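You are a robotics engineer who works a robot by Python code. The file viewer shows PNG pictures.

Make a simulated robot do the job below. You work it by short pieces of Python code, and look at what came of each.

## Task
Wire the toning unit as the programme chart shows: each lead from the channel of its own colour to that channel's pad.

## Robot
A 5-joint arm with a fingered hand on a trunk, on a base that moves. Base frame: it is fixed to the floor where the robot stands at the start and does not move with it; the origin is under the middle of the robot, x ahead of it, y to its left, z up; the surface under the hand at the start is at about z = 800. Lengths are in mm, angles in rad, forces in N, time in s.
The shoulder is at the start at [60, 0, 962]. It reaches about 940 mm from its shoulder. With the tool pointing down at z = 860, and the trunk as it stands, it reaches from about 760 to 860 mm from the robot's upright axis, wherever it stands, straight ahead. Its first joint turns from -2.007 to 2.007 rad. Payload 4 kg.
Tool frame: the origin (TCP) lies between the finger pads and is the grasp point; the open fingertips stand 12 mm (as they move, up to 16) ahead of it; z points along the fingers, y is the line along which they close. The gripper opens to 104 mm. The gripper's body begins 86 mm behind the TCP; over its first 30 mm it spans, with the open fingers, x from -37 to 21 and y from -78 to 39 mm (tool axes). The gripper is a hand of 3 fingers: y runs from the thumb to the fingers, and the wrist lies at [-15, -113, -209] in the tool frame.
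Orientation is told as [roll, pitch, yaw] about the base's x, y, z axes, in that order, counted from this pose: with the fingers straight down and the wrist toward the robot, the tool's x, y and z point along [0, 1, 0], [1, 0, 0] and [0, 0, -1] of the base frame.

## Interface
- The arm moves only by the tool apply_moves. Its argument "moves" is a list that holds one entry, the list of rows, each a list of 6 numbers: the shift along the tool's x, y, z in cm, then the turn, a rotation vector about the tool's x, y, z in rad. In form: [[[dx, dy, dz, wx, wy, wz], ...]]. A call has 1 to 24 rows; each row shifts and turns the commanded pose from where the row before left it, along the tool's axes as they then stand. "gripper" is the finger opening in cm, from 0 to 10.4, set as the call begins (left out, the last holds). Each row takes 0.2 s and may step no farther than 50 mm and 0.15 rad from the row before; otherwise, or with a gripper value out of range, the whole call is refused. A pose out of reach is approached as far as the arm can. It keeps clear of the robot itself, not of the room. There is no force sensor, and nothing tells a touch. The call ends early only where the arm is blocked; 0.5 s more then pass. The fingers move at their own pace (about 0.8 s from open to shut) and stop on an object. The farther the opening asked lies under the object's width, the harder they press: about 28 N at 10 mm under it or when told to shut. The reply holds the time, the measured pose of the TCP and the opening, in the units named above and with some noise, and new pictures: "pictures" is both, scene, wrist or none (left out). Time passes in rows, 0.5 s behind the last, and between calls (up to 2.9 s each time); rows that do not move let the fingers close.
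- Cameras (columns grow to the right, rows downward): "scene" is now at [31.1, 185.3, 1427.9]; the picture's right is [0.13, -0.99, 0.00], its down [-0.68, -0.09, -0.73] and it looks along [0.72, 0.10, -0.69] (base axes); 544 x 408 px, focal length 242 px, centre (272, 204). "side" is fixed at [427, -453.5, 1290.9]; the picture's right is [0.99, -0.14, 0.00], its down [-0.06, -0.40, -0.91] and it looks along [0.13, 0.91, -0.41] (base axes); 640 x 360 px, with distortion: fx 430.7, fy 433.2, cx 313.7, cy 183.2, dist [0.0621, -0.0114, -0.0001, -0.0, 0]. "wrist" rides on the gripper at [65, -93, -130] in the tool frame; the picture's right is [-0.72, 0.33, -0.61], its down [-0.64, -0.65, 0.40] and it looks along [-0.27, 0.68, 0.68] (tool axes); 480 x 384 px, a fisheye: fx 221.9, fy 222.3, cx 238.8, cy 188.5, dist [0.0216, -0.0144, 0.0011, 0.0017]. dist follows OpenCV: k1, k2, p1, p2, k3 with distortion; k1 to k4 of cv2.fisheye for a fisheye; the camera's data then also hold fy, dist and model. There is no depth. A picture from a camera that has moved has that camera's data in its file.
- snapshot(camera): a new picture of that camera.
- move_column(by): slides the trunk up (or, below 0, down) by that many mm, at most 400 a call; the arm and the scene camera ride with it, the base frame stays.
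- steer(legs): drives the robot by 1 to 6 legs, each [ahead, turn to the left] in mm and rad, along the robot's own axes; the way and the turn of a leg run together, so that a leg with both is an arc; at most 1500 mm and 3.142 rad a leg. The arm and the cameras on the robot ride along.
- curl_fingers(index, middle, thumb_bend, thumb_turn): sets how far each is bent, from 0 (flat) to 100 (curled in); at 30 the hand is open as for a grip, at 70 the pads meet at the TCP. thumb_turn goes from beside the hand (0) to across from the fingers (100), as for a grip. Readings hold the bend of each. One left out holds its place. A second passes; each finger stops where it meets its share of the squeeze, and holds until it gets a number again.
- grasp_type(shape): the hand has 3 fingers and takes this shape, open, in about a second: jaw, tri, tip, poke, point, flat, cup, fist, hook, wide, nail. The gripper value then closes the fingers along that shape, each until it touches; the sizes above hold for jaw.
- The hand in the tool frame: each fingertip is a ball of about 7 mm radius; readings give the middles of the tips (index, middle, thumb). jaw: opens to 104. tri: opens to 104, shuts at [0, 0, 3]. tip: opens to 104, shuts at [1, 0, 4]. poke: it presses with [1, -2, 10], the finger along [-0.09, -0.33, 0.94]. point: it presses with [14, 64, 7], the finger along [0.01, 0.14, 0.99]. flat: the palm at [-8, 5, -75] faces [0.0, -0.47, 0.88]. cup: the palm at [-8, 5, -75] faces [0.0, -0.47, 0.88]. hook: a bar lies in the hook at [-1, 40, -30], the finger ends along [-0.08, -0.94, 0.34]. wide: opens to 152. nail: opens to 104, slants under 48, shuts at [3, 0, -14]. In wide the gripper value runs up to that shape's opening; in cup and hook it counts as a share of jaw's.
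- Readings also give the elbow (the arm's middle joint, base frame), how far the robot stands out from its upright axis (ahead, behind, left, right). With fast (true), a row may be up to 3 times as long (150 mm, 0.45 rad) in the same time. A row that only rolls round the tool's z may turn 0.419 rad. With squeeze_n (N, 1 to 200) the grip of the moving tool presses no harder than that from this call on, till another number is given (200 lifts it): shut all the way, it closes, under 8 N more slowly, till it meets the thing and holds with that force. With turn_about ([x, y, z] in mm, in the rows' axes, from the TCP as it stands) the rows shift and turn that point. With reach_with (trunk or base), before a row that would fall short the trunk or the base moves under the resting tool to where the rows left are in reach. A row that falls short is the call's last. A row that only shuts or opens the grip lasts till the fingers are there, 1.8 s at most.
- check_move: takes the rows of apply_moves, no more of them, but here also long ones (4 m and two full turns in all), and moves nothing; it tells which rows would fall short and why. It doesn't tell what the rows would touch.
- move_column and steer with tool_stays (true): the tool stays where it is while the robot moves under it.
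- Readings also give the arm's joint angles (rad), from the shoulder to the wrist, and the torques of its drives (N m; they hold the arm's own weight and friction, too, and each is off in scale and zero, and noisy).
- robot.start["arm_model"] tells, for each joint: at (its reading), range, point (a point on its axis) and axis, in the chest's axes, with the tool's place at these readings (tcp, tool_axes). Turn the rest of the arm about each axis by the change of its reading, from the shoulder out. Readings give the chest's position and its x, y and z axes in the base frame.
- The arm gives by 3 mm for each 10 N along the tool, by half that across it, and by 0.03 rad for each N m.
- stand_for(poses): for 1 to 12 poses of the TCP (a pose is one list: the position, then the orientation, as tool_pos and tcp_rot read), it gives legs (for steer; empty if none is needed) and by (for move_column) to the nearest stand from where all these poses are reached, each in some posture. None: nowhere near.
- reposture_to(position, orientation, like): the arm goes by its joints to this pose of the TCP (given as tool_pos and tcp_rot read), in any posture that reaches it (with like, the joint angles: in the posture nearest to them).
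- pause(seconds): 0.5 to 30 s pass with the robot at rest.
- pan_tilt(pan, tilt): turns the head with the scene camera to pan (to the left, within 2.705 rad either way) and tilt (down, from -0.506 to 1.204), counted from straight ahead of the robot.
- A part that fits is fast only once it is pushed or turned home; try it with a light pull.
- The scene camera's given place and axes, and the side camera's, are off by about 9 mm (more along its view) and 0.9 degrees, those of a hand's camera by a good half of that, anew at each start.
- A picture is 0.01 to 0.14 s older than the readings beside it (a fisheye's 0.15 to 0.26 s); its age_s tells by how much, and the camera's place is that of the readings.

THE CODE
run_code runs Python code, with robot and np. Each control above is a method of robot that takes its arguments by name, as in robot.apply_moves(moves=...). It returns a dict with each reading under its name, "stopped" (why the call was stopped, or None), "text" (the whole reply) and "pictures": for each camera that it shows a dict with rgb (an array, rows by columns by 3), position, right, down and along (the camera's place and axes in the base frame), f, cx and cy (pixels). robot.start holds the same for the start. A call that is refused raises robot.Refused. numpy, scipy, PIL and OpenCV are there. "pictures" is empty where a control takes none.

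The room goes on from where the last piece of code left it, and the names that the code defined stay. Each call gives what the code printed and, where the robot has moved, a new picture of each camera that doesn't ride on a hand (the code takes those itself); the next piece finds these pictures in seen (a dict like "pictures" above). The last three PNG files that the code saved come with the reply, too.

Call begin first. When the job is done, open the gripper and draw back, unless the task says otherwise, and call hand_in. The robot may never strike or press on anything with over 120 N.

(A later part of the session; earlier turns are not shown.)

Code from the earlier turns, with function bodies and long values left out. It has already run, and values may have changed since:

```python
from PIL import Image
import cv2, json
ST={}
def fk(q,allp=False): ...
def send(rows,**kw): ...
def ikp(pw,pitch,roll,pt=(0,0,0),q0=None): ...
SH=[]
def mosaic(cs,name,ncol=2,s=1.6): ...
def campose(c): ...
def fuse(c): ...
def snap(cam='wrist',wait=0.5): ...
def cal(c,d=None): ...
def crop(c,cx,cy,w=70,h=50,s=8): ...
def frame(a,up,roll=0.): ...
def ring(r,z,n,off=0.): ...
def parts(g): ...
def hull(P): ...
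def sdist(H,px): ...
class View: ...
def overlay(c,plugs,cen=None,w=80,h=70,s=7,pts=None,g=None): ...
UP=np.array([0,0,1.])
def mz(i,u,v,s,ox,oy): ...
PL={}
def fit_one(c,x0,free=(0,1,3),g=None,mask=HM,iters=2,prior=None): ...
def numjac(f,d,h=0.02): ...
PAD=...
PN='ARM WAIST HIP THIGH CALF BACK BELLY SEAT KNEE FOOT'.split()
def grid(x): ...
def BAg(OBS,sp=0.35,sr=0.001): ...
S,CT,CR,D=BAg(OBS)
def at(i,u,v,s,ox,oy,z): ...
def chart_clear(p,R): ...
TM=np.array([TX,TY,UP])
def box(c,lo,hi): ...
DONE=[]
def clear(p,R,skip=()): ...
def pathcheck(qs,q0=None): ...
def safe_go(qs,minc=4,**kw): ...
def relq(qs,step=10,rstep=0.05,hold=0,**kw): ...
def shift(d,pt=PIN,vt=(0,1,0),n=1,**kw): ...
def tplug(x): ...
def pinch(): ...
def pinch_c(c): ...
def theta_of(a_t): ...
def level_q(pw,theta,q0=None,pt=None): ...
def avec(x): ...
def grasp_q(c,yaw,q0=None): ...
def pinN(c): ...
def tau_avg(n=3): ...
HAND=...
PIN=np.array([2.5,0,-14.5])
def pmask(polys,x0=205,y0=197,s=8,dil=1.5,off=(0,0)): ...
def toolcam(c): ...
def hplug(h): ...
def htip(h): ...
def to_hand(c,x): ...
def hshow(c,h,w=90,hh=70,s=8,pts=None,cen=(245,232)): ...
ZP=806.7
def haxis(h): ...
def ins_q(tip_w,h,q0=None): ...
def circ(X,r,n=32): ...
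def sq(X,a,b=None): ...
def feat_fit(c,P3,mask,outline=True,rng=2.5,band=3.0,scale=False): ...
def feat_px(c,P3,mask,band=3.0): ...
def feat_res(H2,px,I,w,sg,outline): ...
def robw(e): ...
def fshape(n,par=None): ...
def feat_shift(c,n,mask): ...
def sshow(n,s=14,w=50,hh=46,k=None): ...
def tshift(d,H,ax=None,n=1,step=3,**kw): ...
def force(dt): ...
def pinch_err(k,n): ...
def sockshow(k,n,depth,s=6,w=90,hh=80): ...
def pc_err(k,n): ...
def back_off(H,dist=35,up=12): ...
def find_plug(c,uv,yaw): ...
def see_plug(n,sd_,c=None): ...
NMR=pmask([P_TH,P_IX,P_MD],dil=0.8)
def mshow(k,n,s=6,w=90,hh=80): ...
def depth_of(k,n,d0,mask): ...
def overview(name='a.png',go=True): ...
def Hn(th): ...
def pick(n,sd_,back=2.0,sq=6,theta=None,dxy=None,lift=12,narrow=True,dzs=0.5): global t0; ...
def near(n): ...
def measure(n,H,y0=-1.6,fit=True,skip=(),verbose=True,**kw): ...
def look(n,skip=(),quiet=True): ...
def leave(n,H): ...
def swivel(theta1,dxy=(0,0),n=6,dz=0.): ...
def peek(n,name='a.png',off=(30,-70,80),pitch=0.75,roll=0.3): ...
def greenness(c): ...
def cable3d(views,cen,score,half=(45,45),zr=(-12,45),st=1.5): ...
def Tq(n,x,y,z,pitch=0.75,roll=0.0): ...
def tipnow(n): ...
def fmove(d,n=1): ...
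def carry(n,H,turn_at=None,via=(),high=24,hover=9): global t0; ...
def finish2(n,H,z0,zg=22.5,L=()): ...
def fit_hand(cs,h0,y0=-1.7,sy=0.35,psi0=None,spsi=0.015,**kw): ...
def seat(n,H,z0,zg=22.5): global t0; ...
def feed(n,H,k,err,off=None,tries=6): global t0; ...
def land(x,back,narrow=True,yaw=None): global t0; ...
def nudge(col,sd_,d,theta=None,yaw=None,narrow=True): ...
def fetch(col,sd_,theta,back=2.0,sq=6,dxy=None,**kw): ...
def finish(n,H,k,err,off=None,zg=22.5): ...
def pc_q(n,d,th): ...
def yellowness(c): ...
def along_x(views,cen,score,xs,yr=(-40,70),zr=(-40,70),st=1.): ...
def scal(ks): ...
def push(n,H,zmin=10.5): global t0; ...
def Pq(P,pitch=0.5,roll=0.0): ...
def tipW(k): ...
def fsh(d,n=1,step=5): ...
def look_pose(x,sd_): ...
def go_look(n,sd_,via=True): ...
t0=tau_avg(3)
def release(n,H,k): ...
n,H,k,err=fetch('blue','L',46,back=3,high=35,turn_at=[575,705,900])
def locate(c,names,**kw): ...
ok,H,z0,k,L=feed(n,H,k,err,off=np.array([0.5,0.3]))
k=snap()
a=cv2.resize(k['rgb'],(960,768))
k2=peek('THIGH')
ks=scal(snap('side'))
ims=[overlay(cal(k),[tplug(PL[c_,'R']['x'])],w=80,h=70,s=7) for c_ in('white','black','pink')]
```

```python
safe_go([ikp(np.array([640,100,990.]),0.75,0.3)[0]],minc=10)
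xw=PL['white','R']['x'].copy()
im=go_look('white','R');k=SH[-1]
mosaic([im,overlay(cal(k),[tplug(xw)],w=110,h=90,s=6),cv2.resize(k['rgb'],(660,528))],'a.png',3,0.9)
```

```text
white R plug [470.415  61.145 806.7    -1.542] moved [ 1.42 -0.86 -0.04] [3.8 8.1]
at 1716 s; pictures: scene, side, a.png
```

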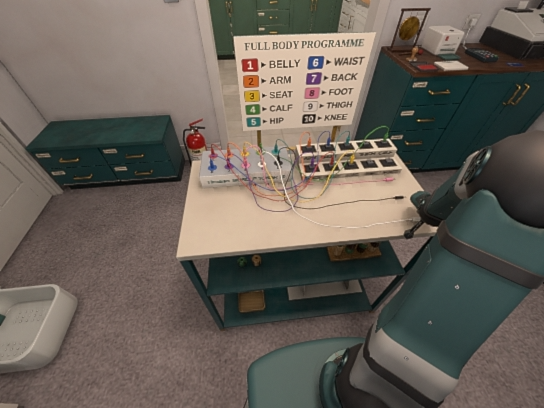

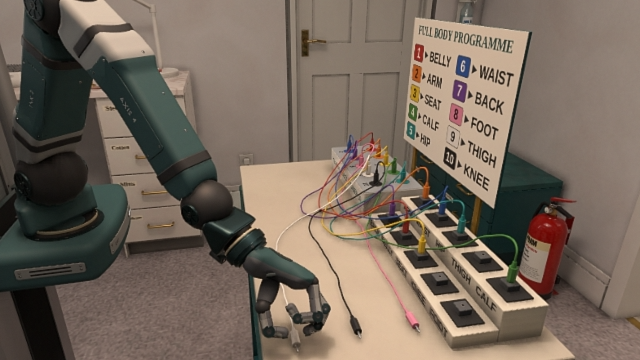

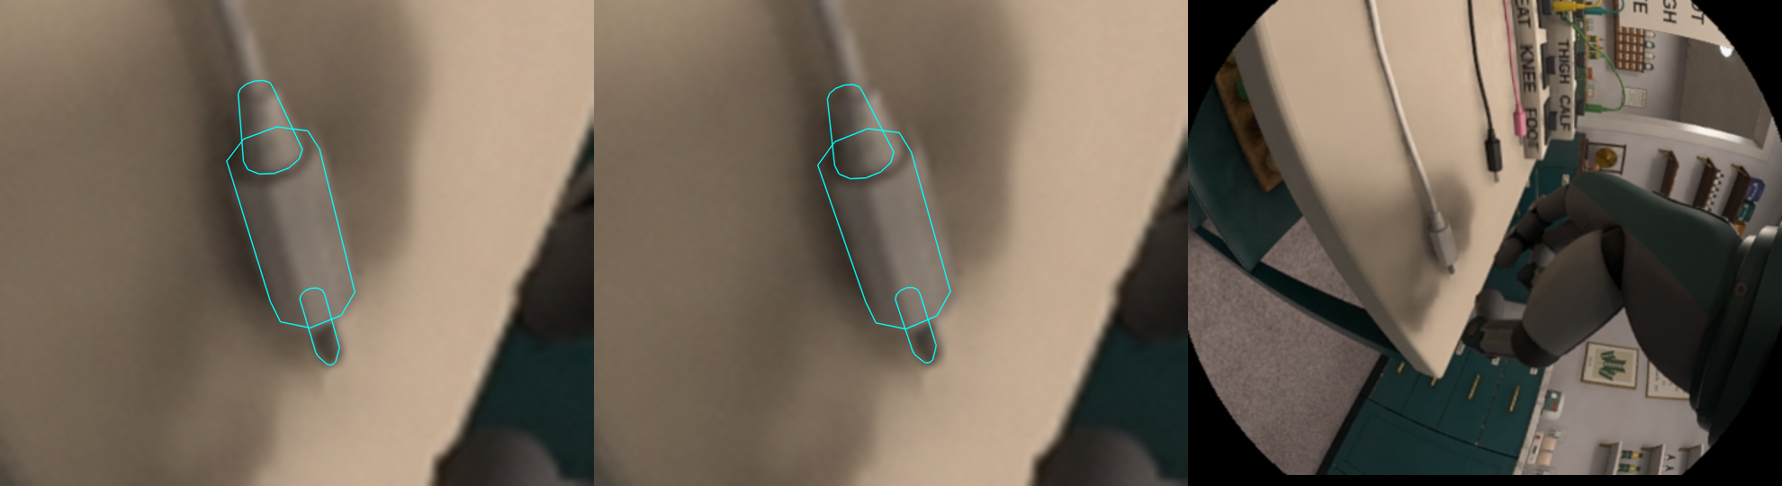

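```python
def carry2(n,H,front=45,zf=16):
    global t0
    sg=-1;p0=ST['p']+ST['R']@PIN;u=ST['R'].T@UP;th=sg*np.degrees(np.arctan2(-u[2],abs(u[0])))
    qa=level_q(p0+[-max(0,p0[0]-585)*0.5,-12*sg,42],th)[0];pb=np.array([min(p0[0],590),p0[1]-60*sg,905]);qb=level_q(pb,th,qa)[0]
    ta=np.array([580,pb[1]+(S[n][1]-pb[1])*0.4,900],float)
    qs=[qa,qb,ins_q(ta,H)];pc=pathcheck(qs)
    if pc[0]<3: raise RuntimeError(pc)
    relq(qs[:2],step=15,rstep=0.08);k1=snap();relq(qs[2:],step=20,rstep=0.08);k2=snap()
    H,sd,e=fit_hand(k2,H,mask=NMR,y0=-1.6);print('  turned',H[:3].round(1),np.degrees(H[3:]).round(0),htip(H).round(1),np.round(e,1),'w',ST['r']['width'])
    if ST['r']['width']<4: raise RuntimeError('lost it')
    im=hshow(k2,H,90,80,6,cen=(245,230))
    qs=[ins_q([640,S[n][1],915],H),ins_q(S[n]+[-front,0,zf],H)]
    print('  clear',pathcheck(qs));safe_go(qs,minc=1,step=15,rstep=0.08);t0=tau_avg(2)
    k,H,err=measure(n,H)
    return k,H,err,[im,mshow(k,n),cv2.resize(k['rgb'],(600,480))]
H,L=pick('white','R',theta=-70,back=2.5);mosaic(L,'a.png',3,1)
assert ST['r']['width']>4
n='THIGH';k,H,err,L2=carry2(n,H);mosaic(L2,'b.png',3,1)
```

```text
theta -54.3 [  0.2  -1.  813.4] [  0.3   0.5 809.3] 1.7 closed [  0.3   0.6 808.6] 10.3 [1.2 0.6 2.7]
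swivel -54.2 -> -70
  lifted w 8.3
  hand [  1.8  -1.7 -12.1] [-59.   1.   0.] [-21.   -1.2   1.4] [ 5.2 17. ]
  turned [  1.7  -1.8 -11.9] [-64.   2.  -5.] [-22.   -1.   -0.3] [ 6.7 17.6] w 7.7
  clear (43.7, 'rackB')
  tip [-43.7   0.4  15.6] ax [0.01 0.01] hand [-22.1  -1.    0.2] -63.0 sd 0.3 pz 44.3 Fz 0.6
at 1742 s; pictures: scene, side, a.png, b.png
```

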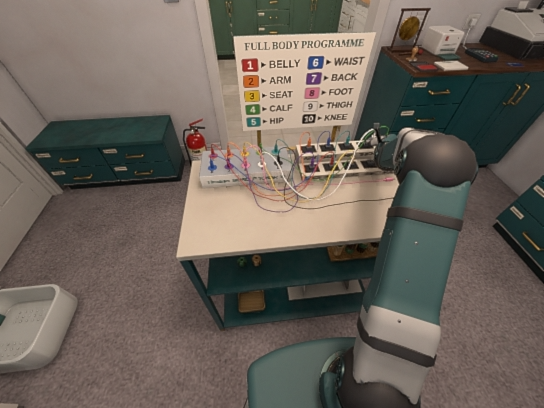

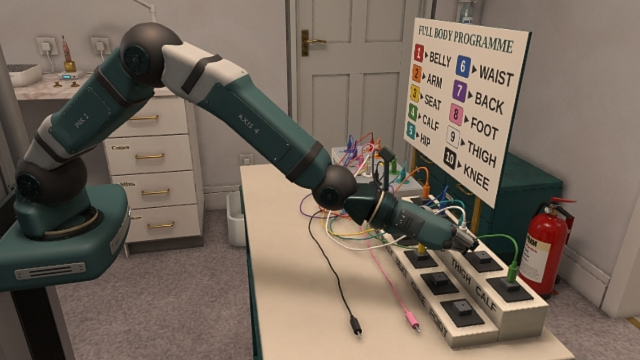

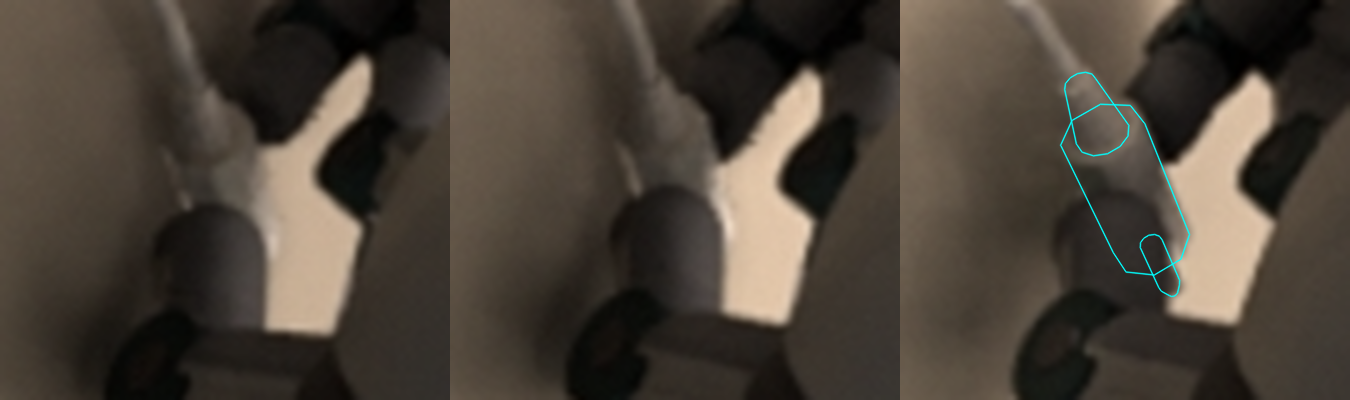

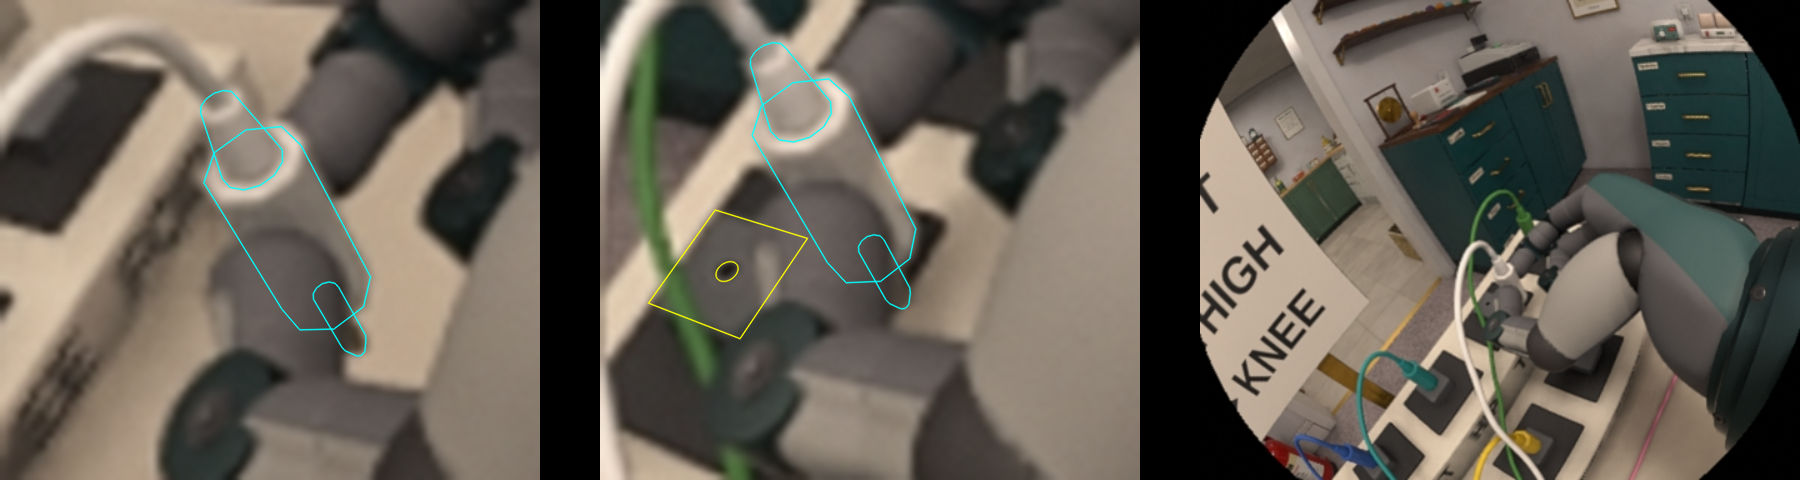

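```python
L=[]
tshift(np.array([-24,0,7])-err,H,n=3,step=5);k,H,err=measure(n,H,coarse=False);L.append(mshow(k,n,s=4,w=135,hh=120))
tshift(np.array([-10,0,6])-err,H,n=3,step=4);k,H,err=measure(n,H,coarse=False);L.append(mshow(k,n,s=4,w=135,hh=120))
tshift(np.array([0,0,5])-err,H,n=3,step=4);k,H,err=measure(n,H,coarse=False);L.append(mshow(k,n,s=4,w=135,hh=120))
mosaic(L,'a.png',3,1)
ks=snap('side');mosaic([crop(ks,480,245,100,80,8)[0]],'b.png',1,1)
```

```text
tip [-24.1   0.    7.3] ax [0.   0.02] hand [-21.8  -1.4  -0.4] -63.0 sd 0.3 pz 35.5 Fz -1.5
  tip [-10.3  -0.5   7.1] ax [0.01 0.01] hand [-21.7  -1.4  -0.5] -63.0 sd 0.3 pz 35.2 Fz -2.3
  tip [ 0.7 -0.1  3.3] ax [0.01 0.01] hand [-21.6  -1.4  -0.6] -63.0 sd 0.3 pz 31.3 Fz -2.9
at 1749 s; pictures: scene, side, a.png, b.png
```

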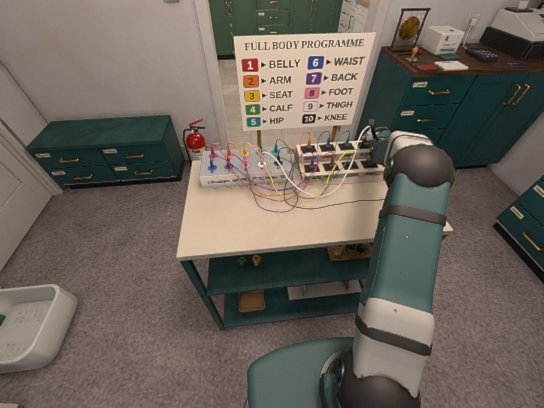

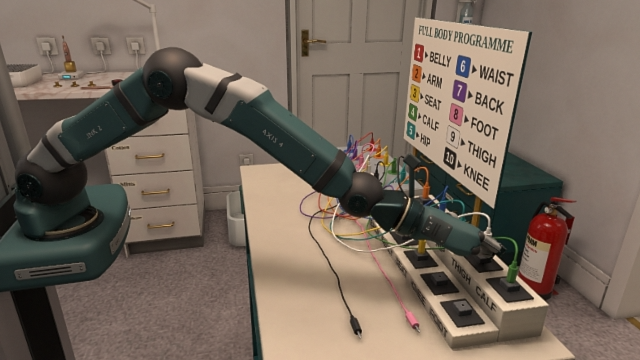

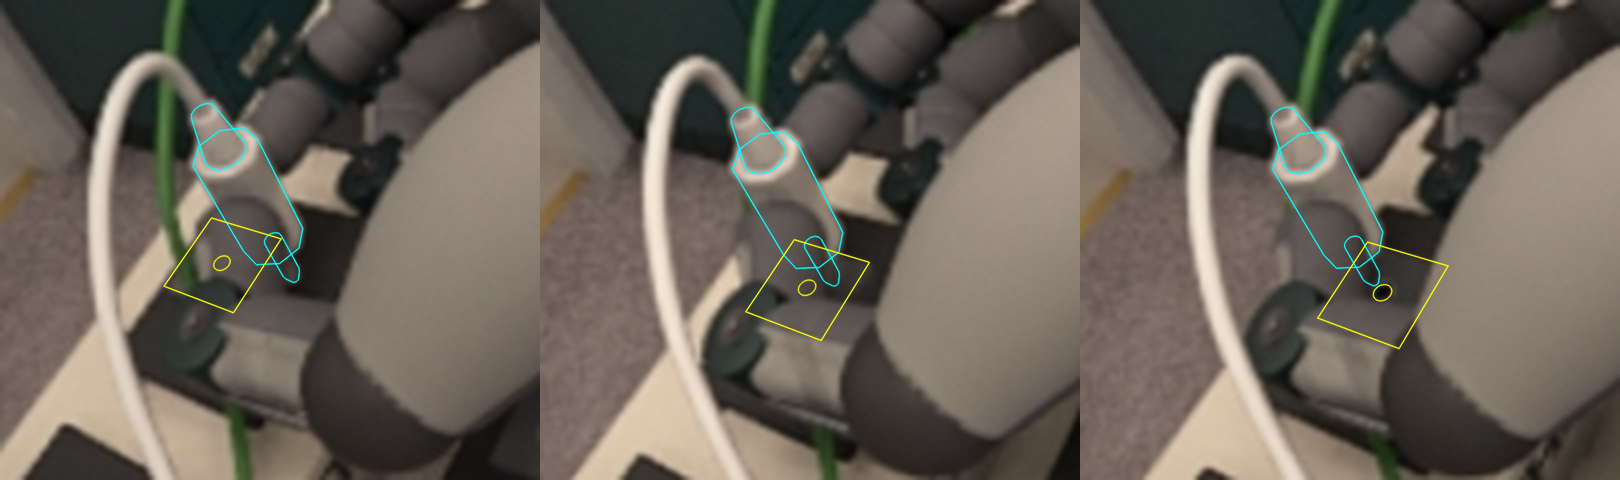

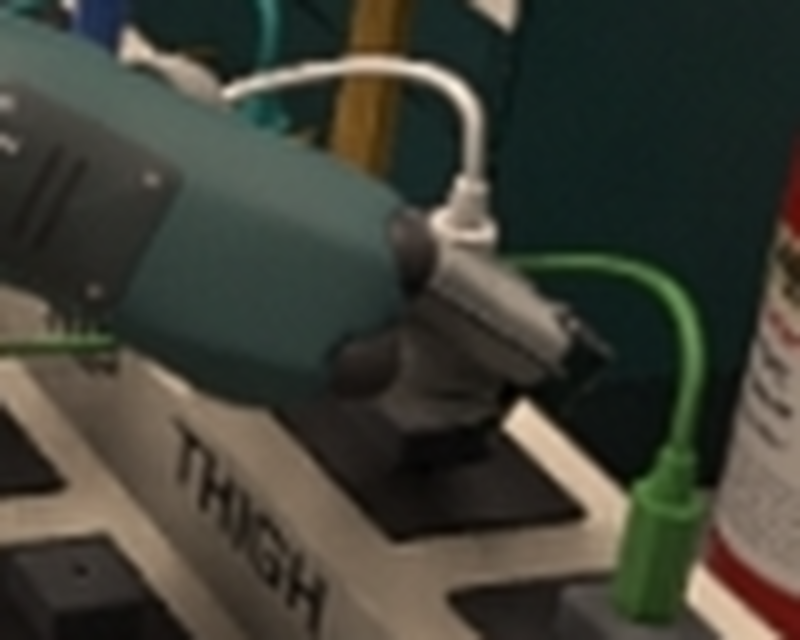

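```python
ok,H,z0,k,L=feed(n,H,k,err,tries=3)
mosaic(L+[sockshow(k,n,6)],'a.png',3,1);print(ok,k['pc'],z0)
```

```text
ready [-0.4  0.   2.7] hand [-21.6  -1.5  -0.6] -63: [-0.2 -0.2 -1.1]/-1 [-0.4 -0.3 -2.2]/1 [-0.2 -0.5 -3.5]/1 [-0.7 -0.8 -5. ]/2 [-0.6 -0.9 -6.9]/3
True [-1.188 -1.471 19.671] 27.94763102326374
at 1756 s; pictures: scene, side, a.png
```

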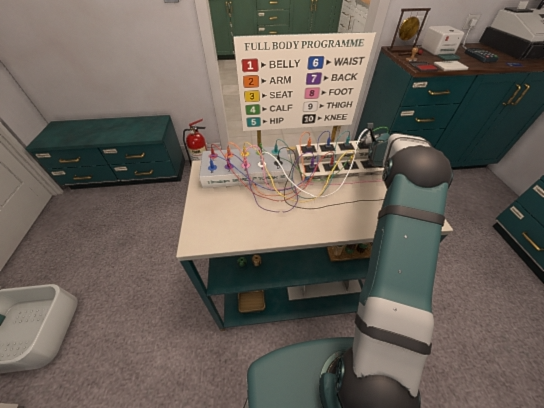

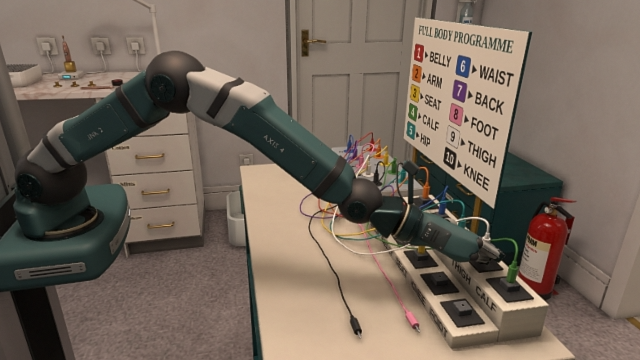

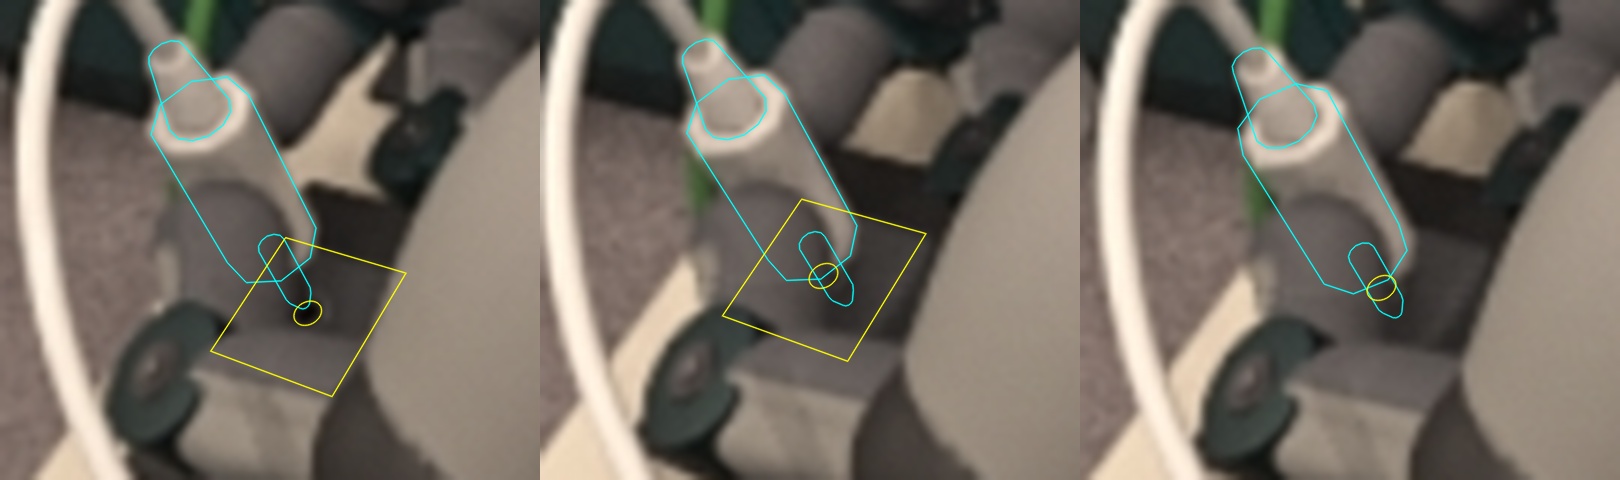

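```python
k=finish2(n,H,z0,23,L)
ks=snap('side');mosaic([crop(ks,480,250,100,80,8)[0]],'b.png',1,1)
```

```text
19.5/3 18.6/5 open 19.9/-0 22.9/-0 grip[0.3 0.5] 22.7/-0 w6.1 20.2/9 17.1/11 14.2/13 13.7/17 unload 15.3/2 16.3/-5 16.5/-1 DEPTH 14.2
at 1779 s; pictures: scene, side, c.png, b.png
```

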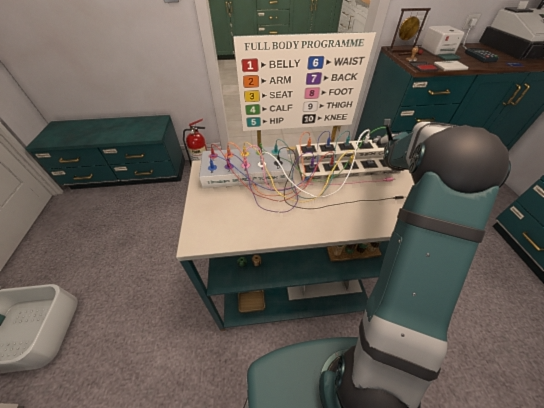

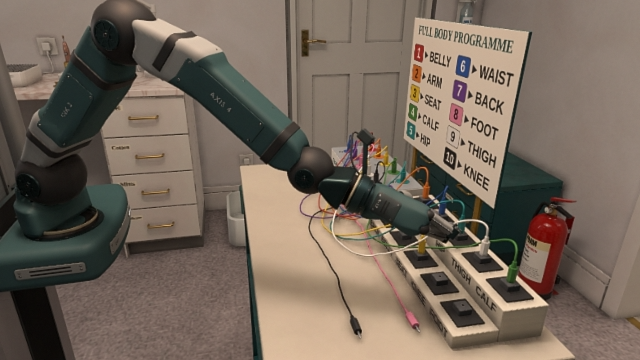

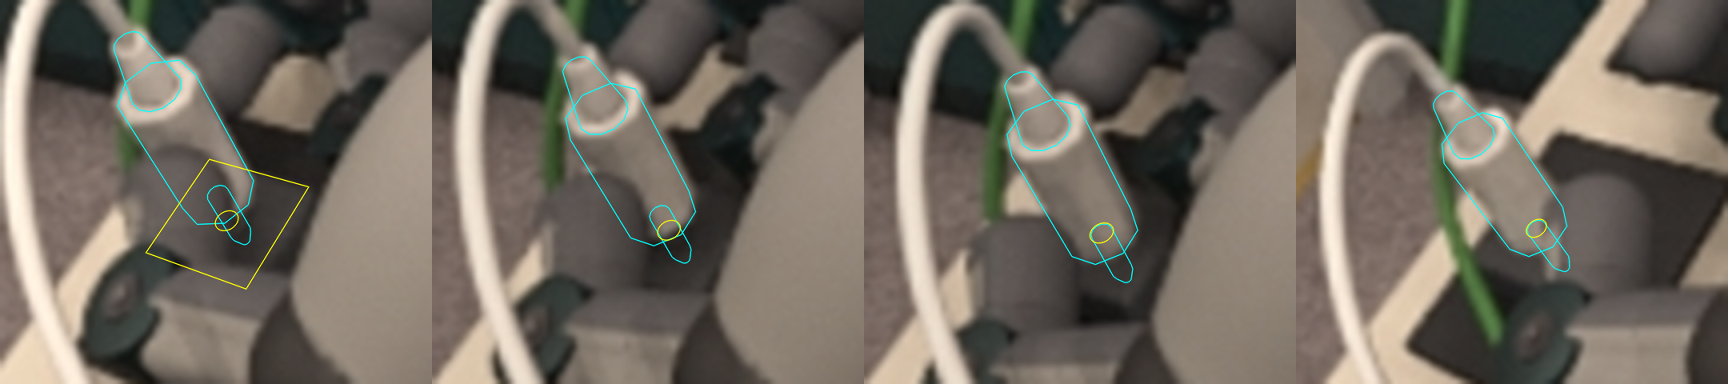

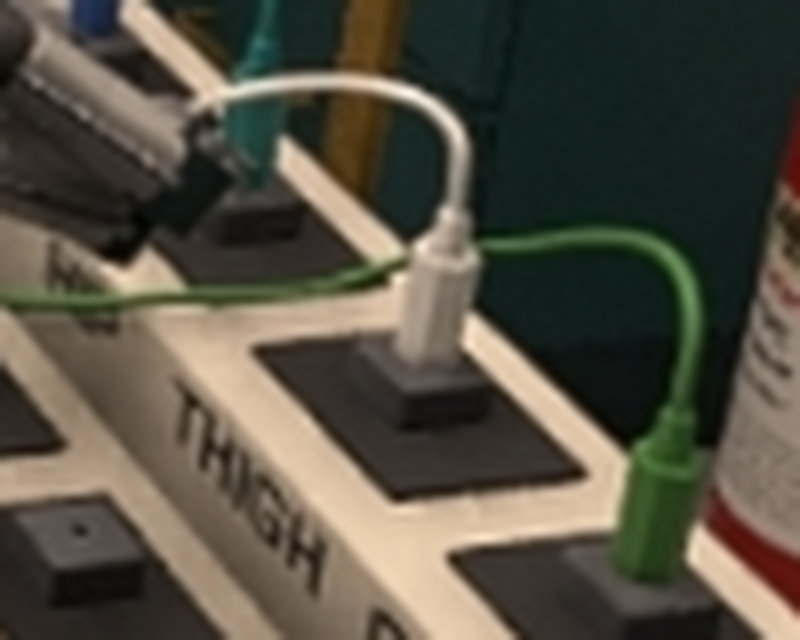

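```python
PL['black','R']['x'][:2]=567,76
safe_go([ins_q([620,130,930],H)],minc=8)
im=go_look('black','R');k=SH[-1]
PL['pink','R']['x'][:2]=660,77
im2=see_plug('pink','R',k)
mosaic([im,im2,cv2.resize(k['rgb'],(660,528))],'a.png',3,0.9)
```

```text
black R plug [567.718  75.987 806.7    -1.511] moved [ 0.72 -0.01 -0.01] [2.1 3.7]
pink R plug [660.716  77.433 806.7    -1.495] moved [0.72 0.43 0.01] [4.3 8.1]
at 1787 s; pictures: scene, side, a.png
```

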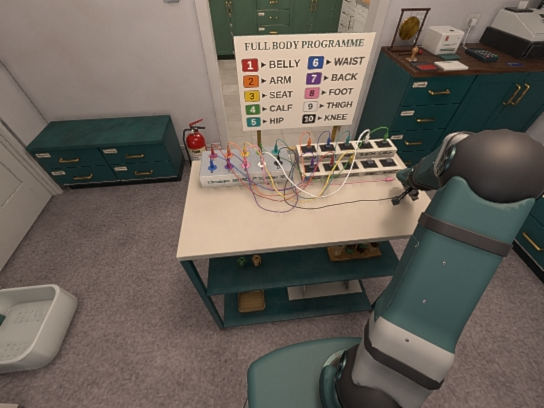

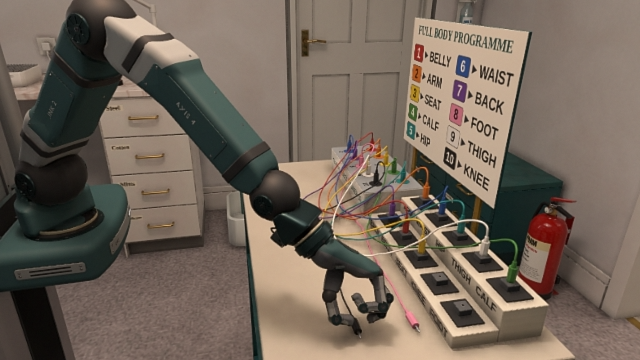

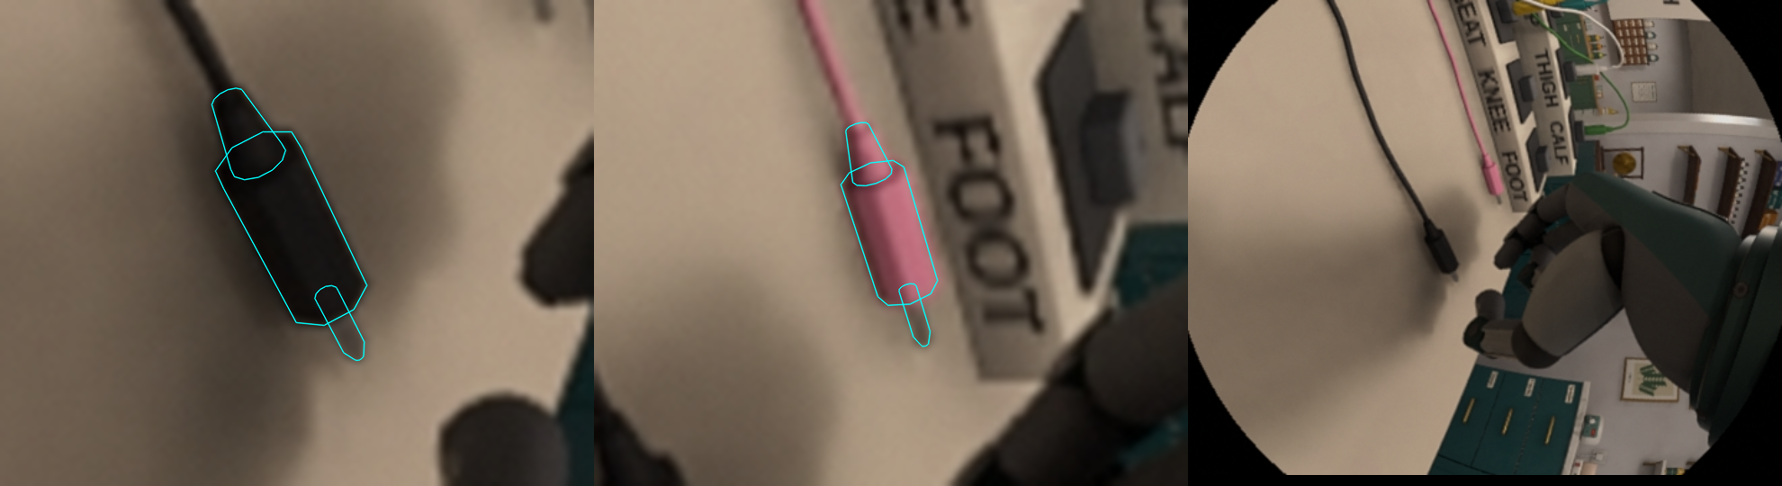

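```python
H,L=pick('black','R',theta=-70,back=2.5);mosaic(L,'a.png',3,1)
assert ST['r']['width']>4
n='KNEE';k,H,err,L2=carry2(n,H,front=30,zf=25)
gam=lambda im:(255*(im/255.)**0.6).astype(np.uint8)
mosaic([gam(i) for i in L2],'b.png',3,1)
```

```text
theta -60.1 [ -0.1   0.6 814.5] [  0.7   0.7 809.4] 2.2 closed [  0.6   1.  808.3] 10.2 [-0.1  0.5  1.9]
swivel -60.1 -> -70
  lifted w 10.1
  hand [  1.4  -1.6 -12.8] [-63.   1.  -3.] [-22.1  -1.   -0.8] [ 3.  11.2]
  turned [  0.9  -1.6 -13.3] [-71.   3.  -9.] [-24.1  -0.2  -4.8] [ 5.2 16.5] w 10.1
  clear (44.9, 'plug_SEAT')
  tip [-29.1   0.3  26.7] ax [0.01 0.  ] hand [-24.2  -0.2  -4.4] -71.0 sd 0.3 pz 55.5 Fz -0.2
at 1812 s; pictures: scene, side, a.png, b.png
```

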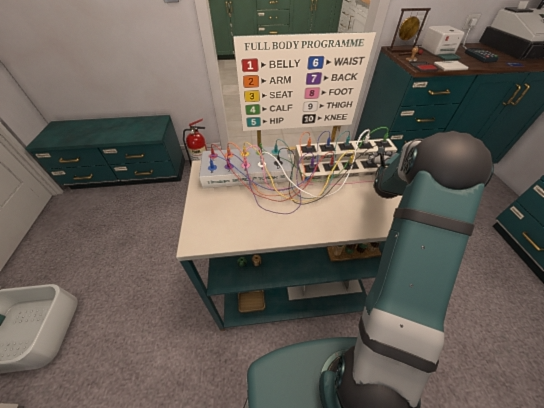

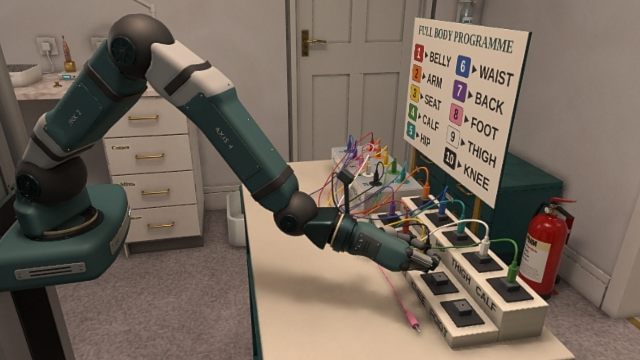

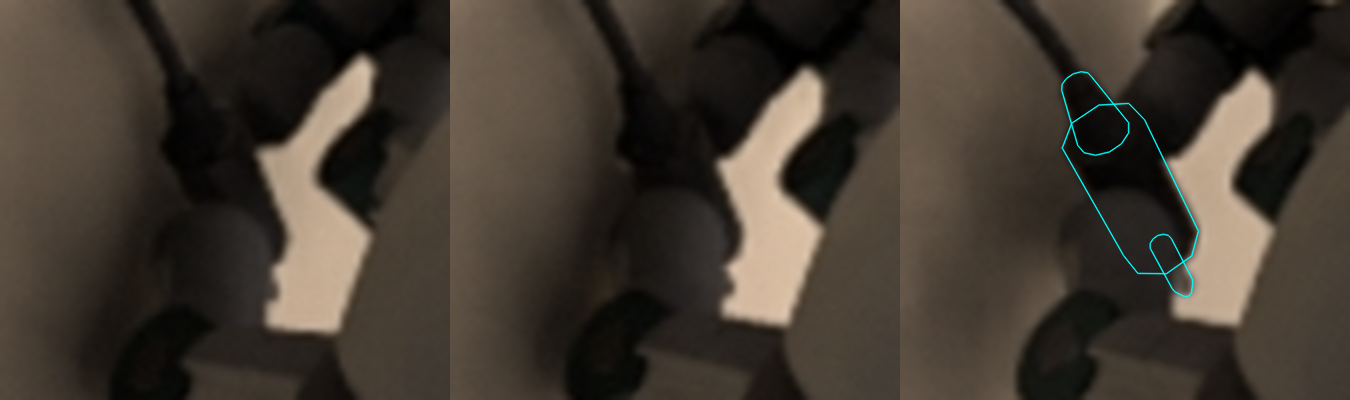

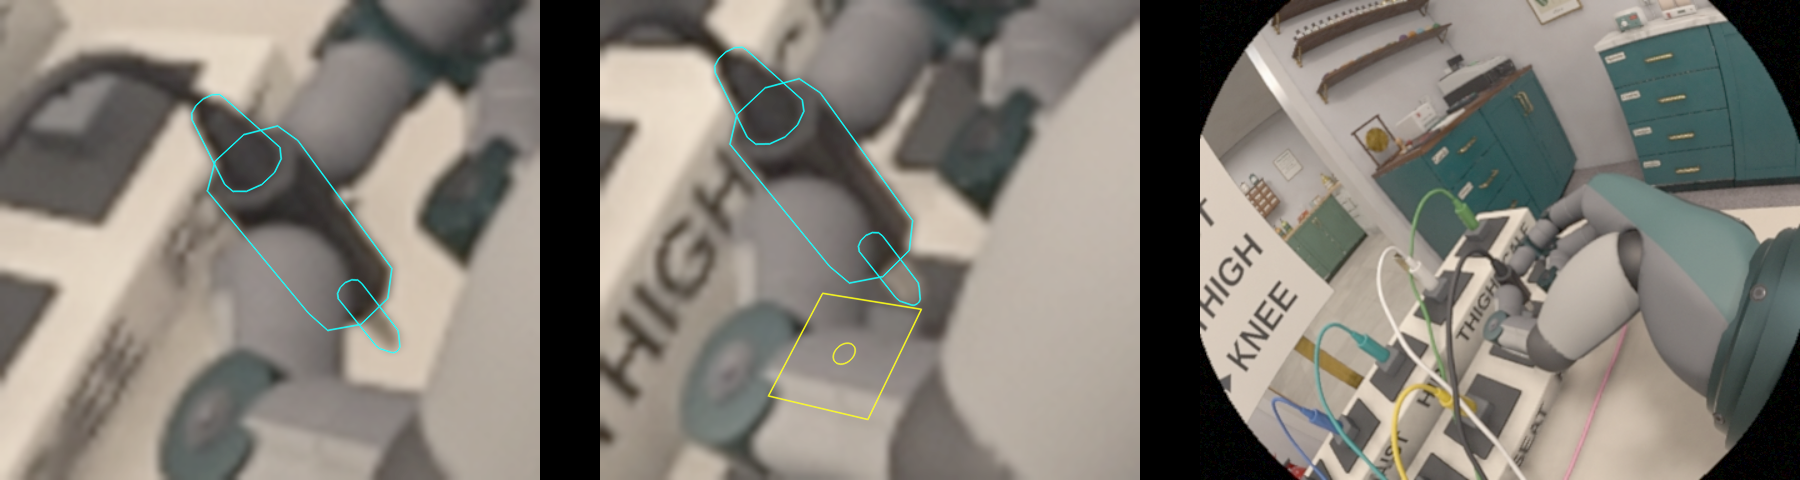

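```python
print(clear(*fk(ins_q(S[n]+[0,0,-14],H))))
tshift(np.array([0,0,14])-err,H,n=3,step=8);k,H,err=measure(n,H,coarse=False)
tshift(np.array([0,0,6])-err,H,n=2,step=5);t0=tau_avg(2);k,H,err=measure(n,H,coarse=False)
ok,H,z0,k,L=feed(n,H,k,err,tries=3)
mosaic([gam(i) for i in L+[sockshow(k,n,6)]],'a.png',3,1);print(ok,k['pc'],z0)
```

```text
(6.0, 'rackF')
  tip [ 0.7  0.2 13.3] ax [0.02 0.01] hand [-24.2  -0.1  -4.2] -70.0 sd 0.3 pz 42.2 Fz -0.9
  tip [0.6 0.3 6.1] ax [0.02 0.01] hand [-24.3  -0.3  -4.2] -71.0 sd 0.3 pz 35.0 Fz -0.0
  ready [-0.2 -0.2  2.3] hand [-24.2  -0.5  -4.1] -70: [ 0.3  0.4 -1.8]/-0 [ 0.2  0.4 -2.5]/0 [ 0.3  0.5 -2.5]/1 [ 2.2  1.1 -7.2]/2
True [-0.69  -1.14  22.129] 28.83309549397825
at 1824 s; pictures: scene, side, a.png
```

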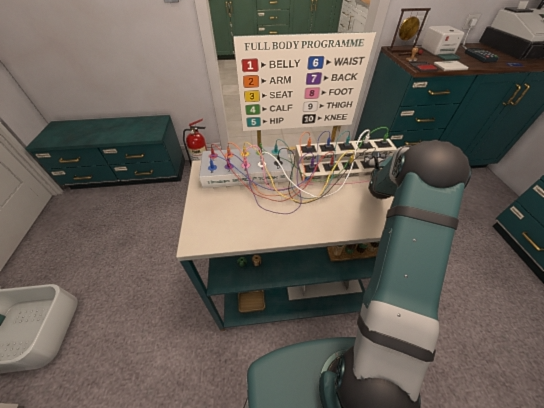

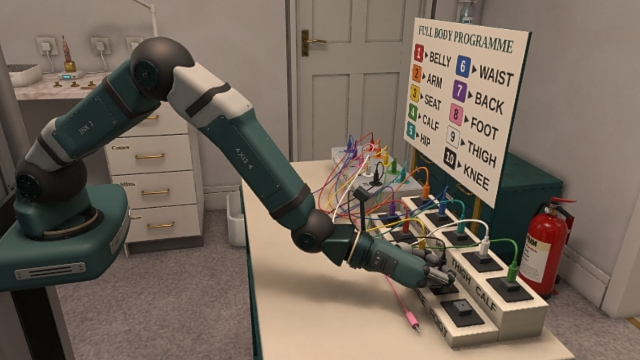

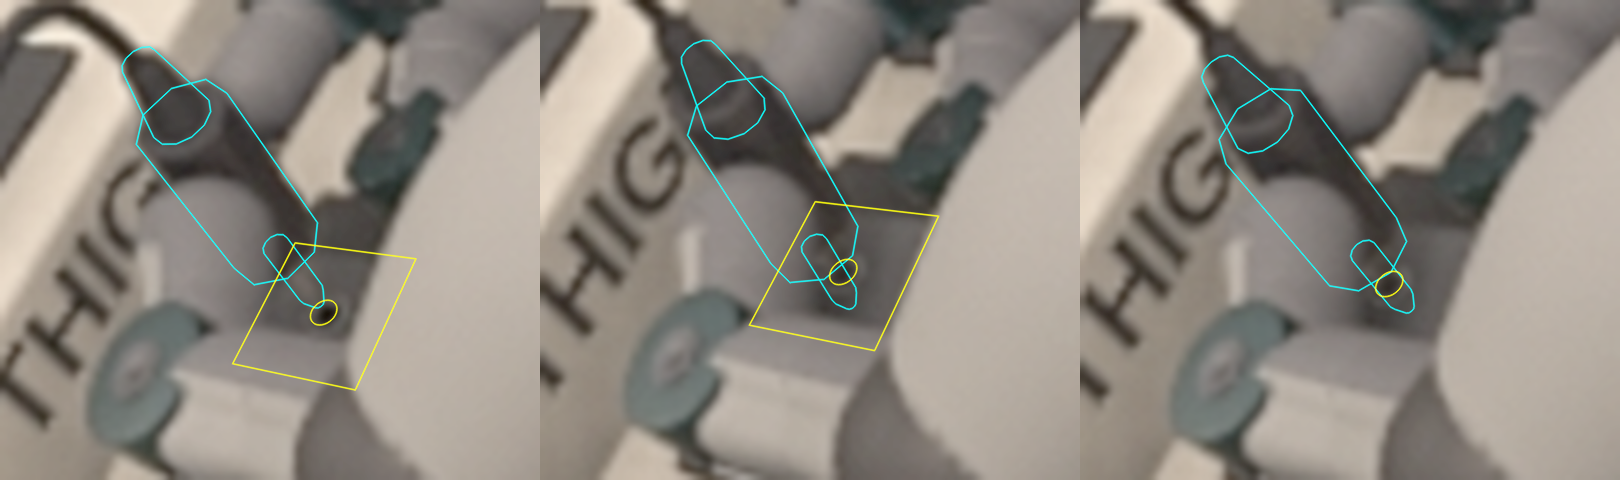

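```python
k=look(n,quiet=False);ks=snap('side')
mosaic([gam(sockshow(k,n,d_,s=5,w=90,hh=90)) for d_ in(0.5,2.5,4.5)]+[gam(crop(ks,437,275,56,56,8)[0])],'a.png',4,1)
```

```text
pinch [-0.7 -1.2 22.1] w 9.9 F [ 0.4 -0.1  1.5]
at 1825 s; pictures: scene, side, a.png
```

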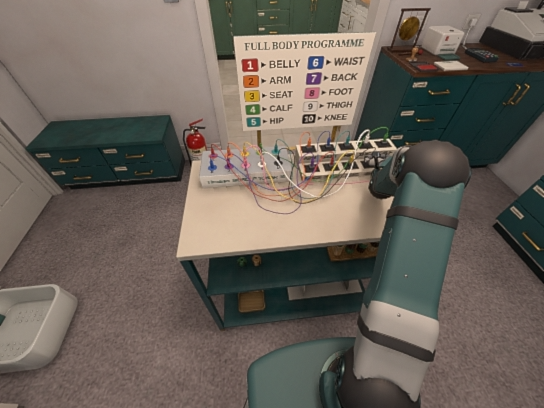

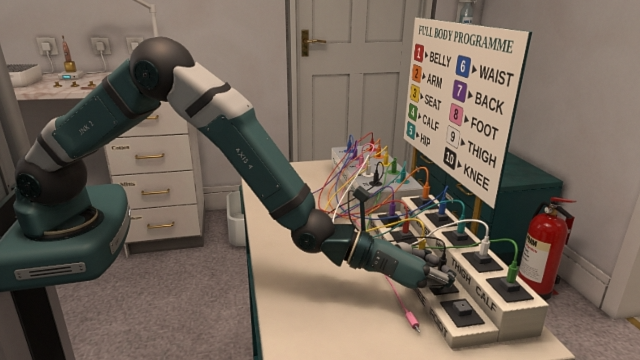

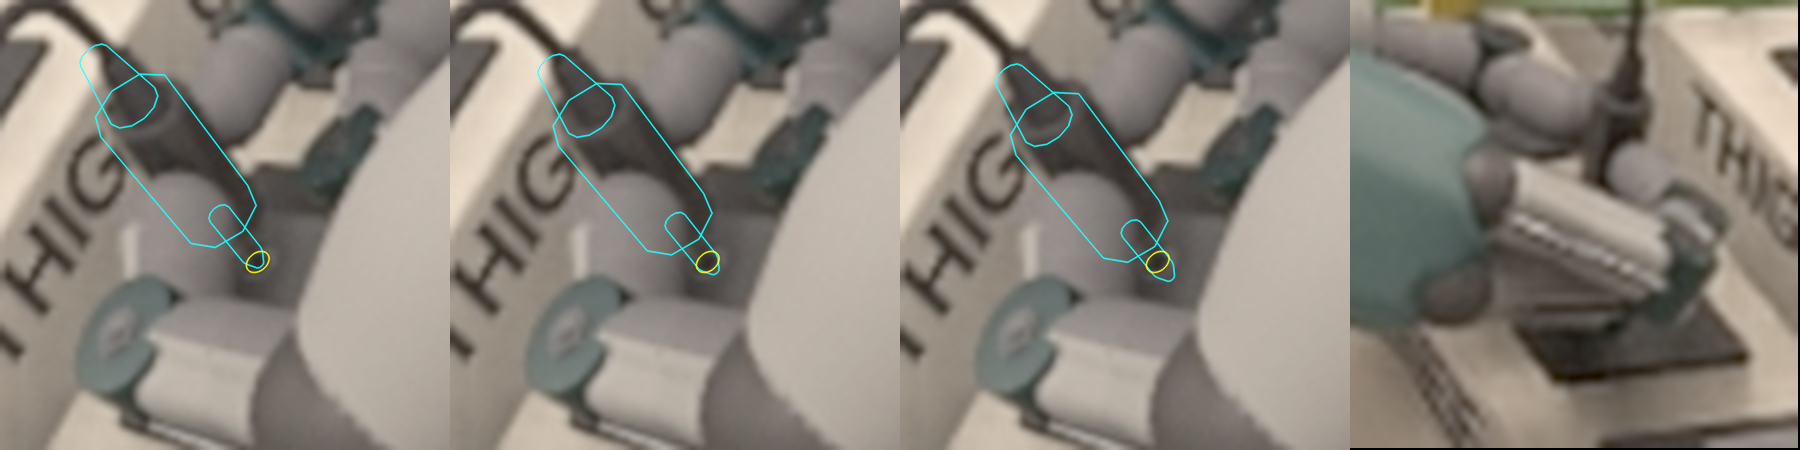

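```python
tshift([0.6,1.1,0.3],H);send([[0.]*6]*3,gripper=0,squeeze_n=11);k=look(n,quiet=False);L=[gam(sockshow(k,n,2.5,s=5,w=90,hh=90))];za=k['pc'][2]
for j in range(3):
    tshift([-k['pc'][0]*0.4,-k['pc'][1]*0.4,-3],H);k=look(n,quiet=False);L.append(gam(sockshow(k,n,2.5+za-k['pc'][2],s=5,w=90,hh=90)))
    if k['F'][2]>7 or k['pc'][2]<15.5: break
mosaic(L,'a.png',4,1)
```

```text
pinch [ 0.4 -0.2 22.2] w 7.7 F [ 0.3 -0.2  1.1]
  pinch [-0.2 -1.  20.3] w 7.6 F [-0.2 -0.4  3.2]
  pinch [-0.1 -0.6 18. ] w 7.6 F [ 1.4 -1.4  4.3]
  pinch [ 0.2 -0.6 16.3] w 8.1 F [-0.2 -0.2  6.9]
at 1831 s; pictures: scene, side, a.png
```

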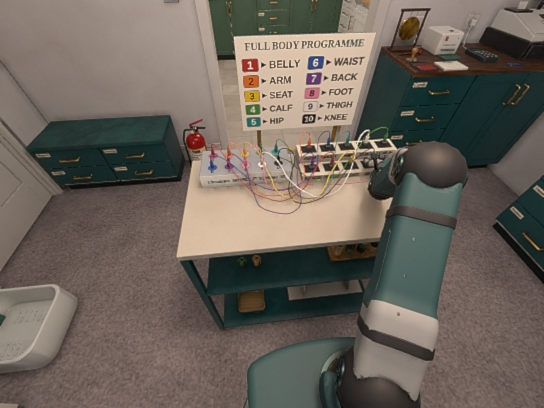

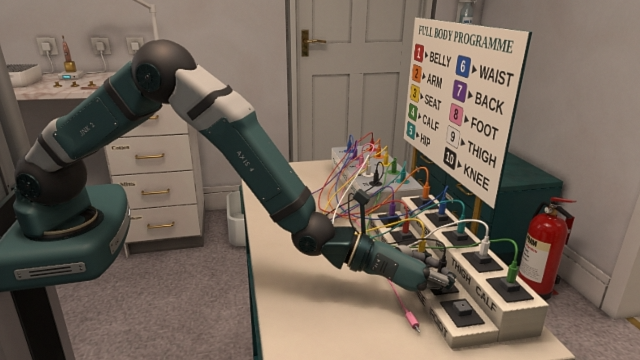

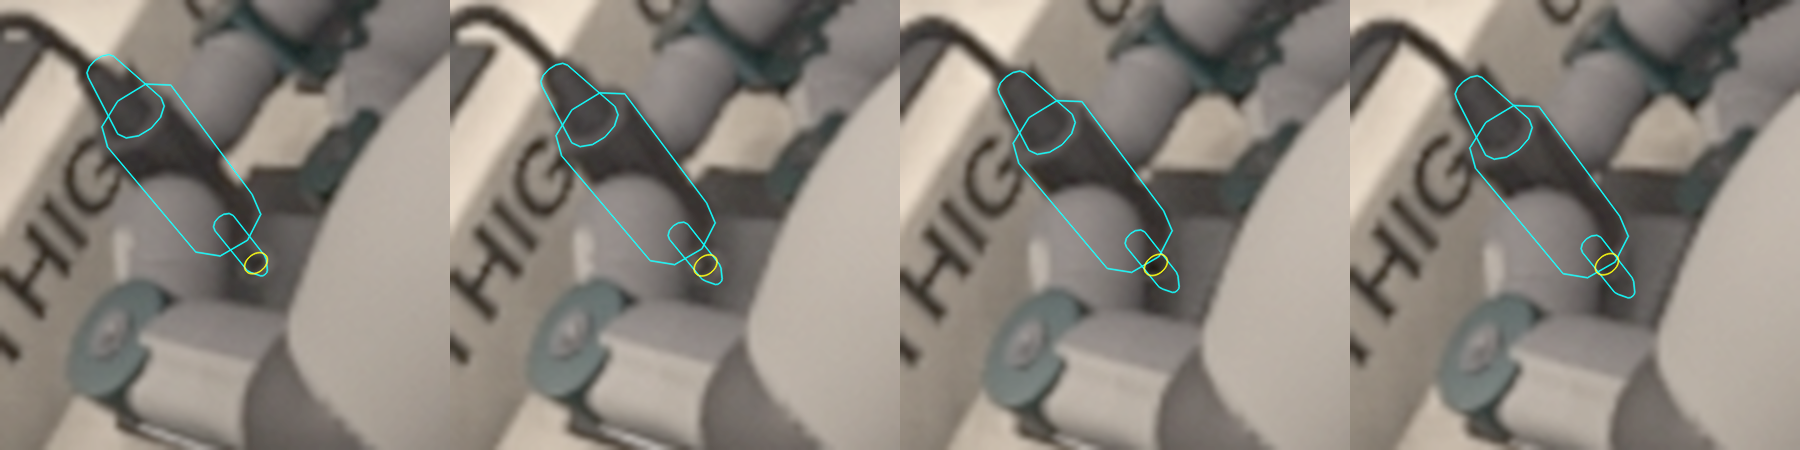

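```python
k=finish2(n,H,100,23,L[-1:])
ks=snap('side');mosaic([gam(crop(ks,440,275,100,80,8)[0])],'b.png',1,1)
Image.fromarray(gam(np.array(Image.open('c.png')))).save('c.png')
```

```text
16.2/7 open 18.2/-0 22.5/-1 grip[-0.   0.3] 22.8/-2 w6.0 20.8/9 18.7/12 15.1/14 14.7/18 unload 15.4/2 16.0/-3 15.9/-0 DEPTH 11.2
at 1853 s; pictures: scene, side, b.png, c.png
```

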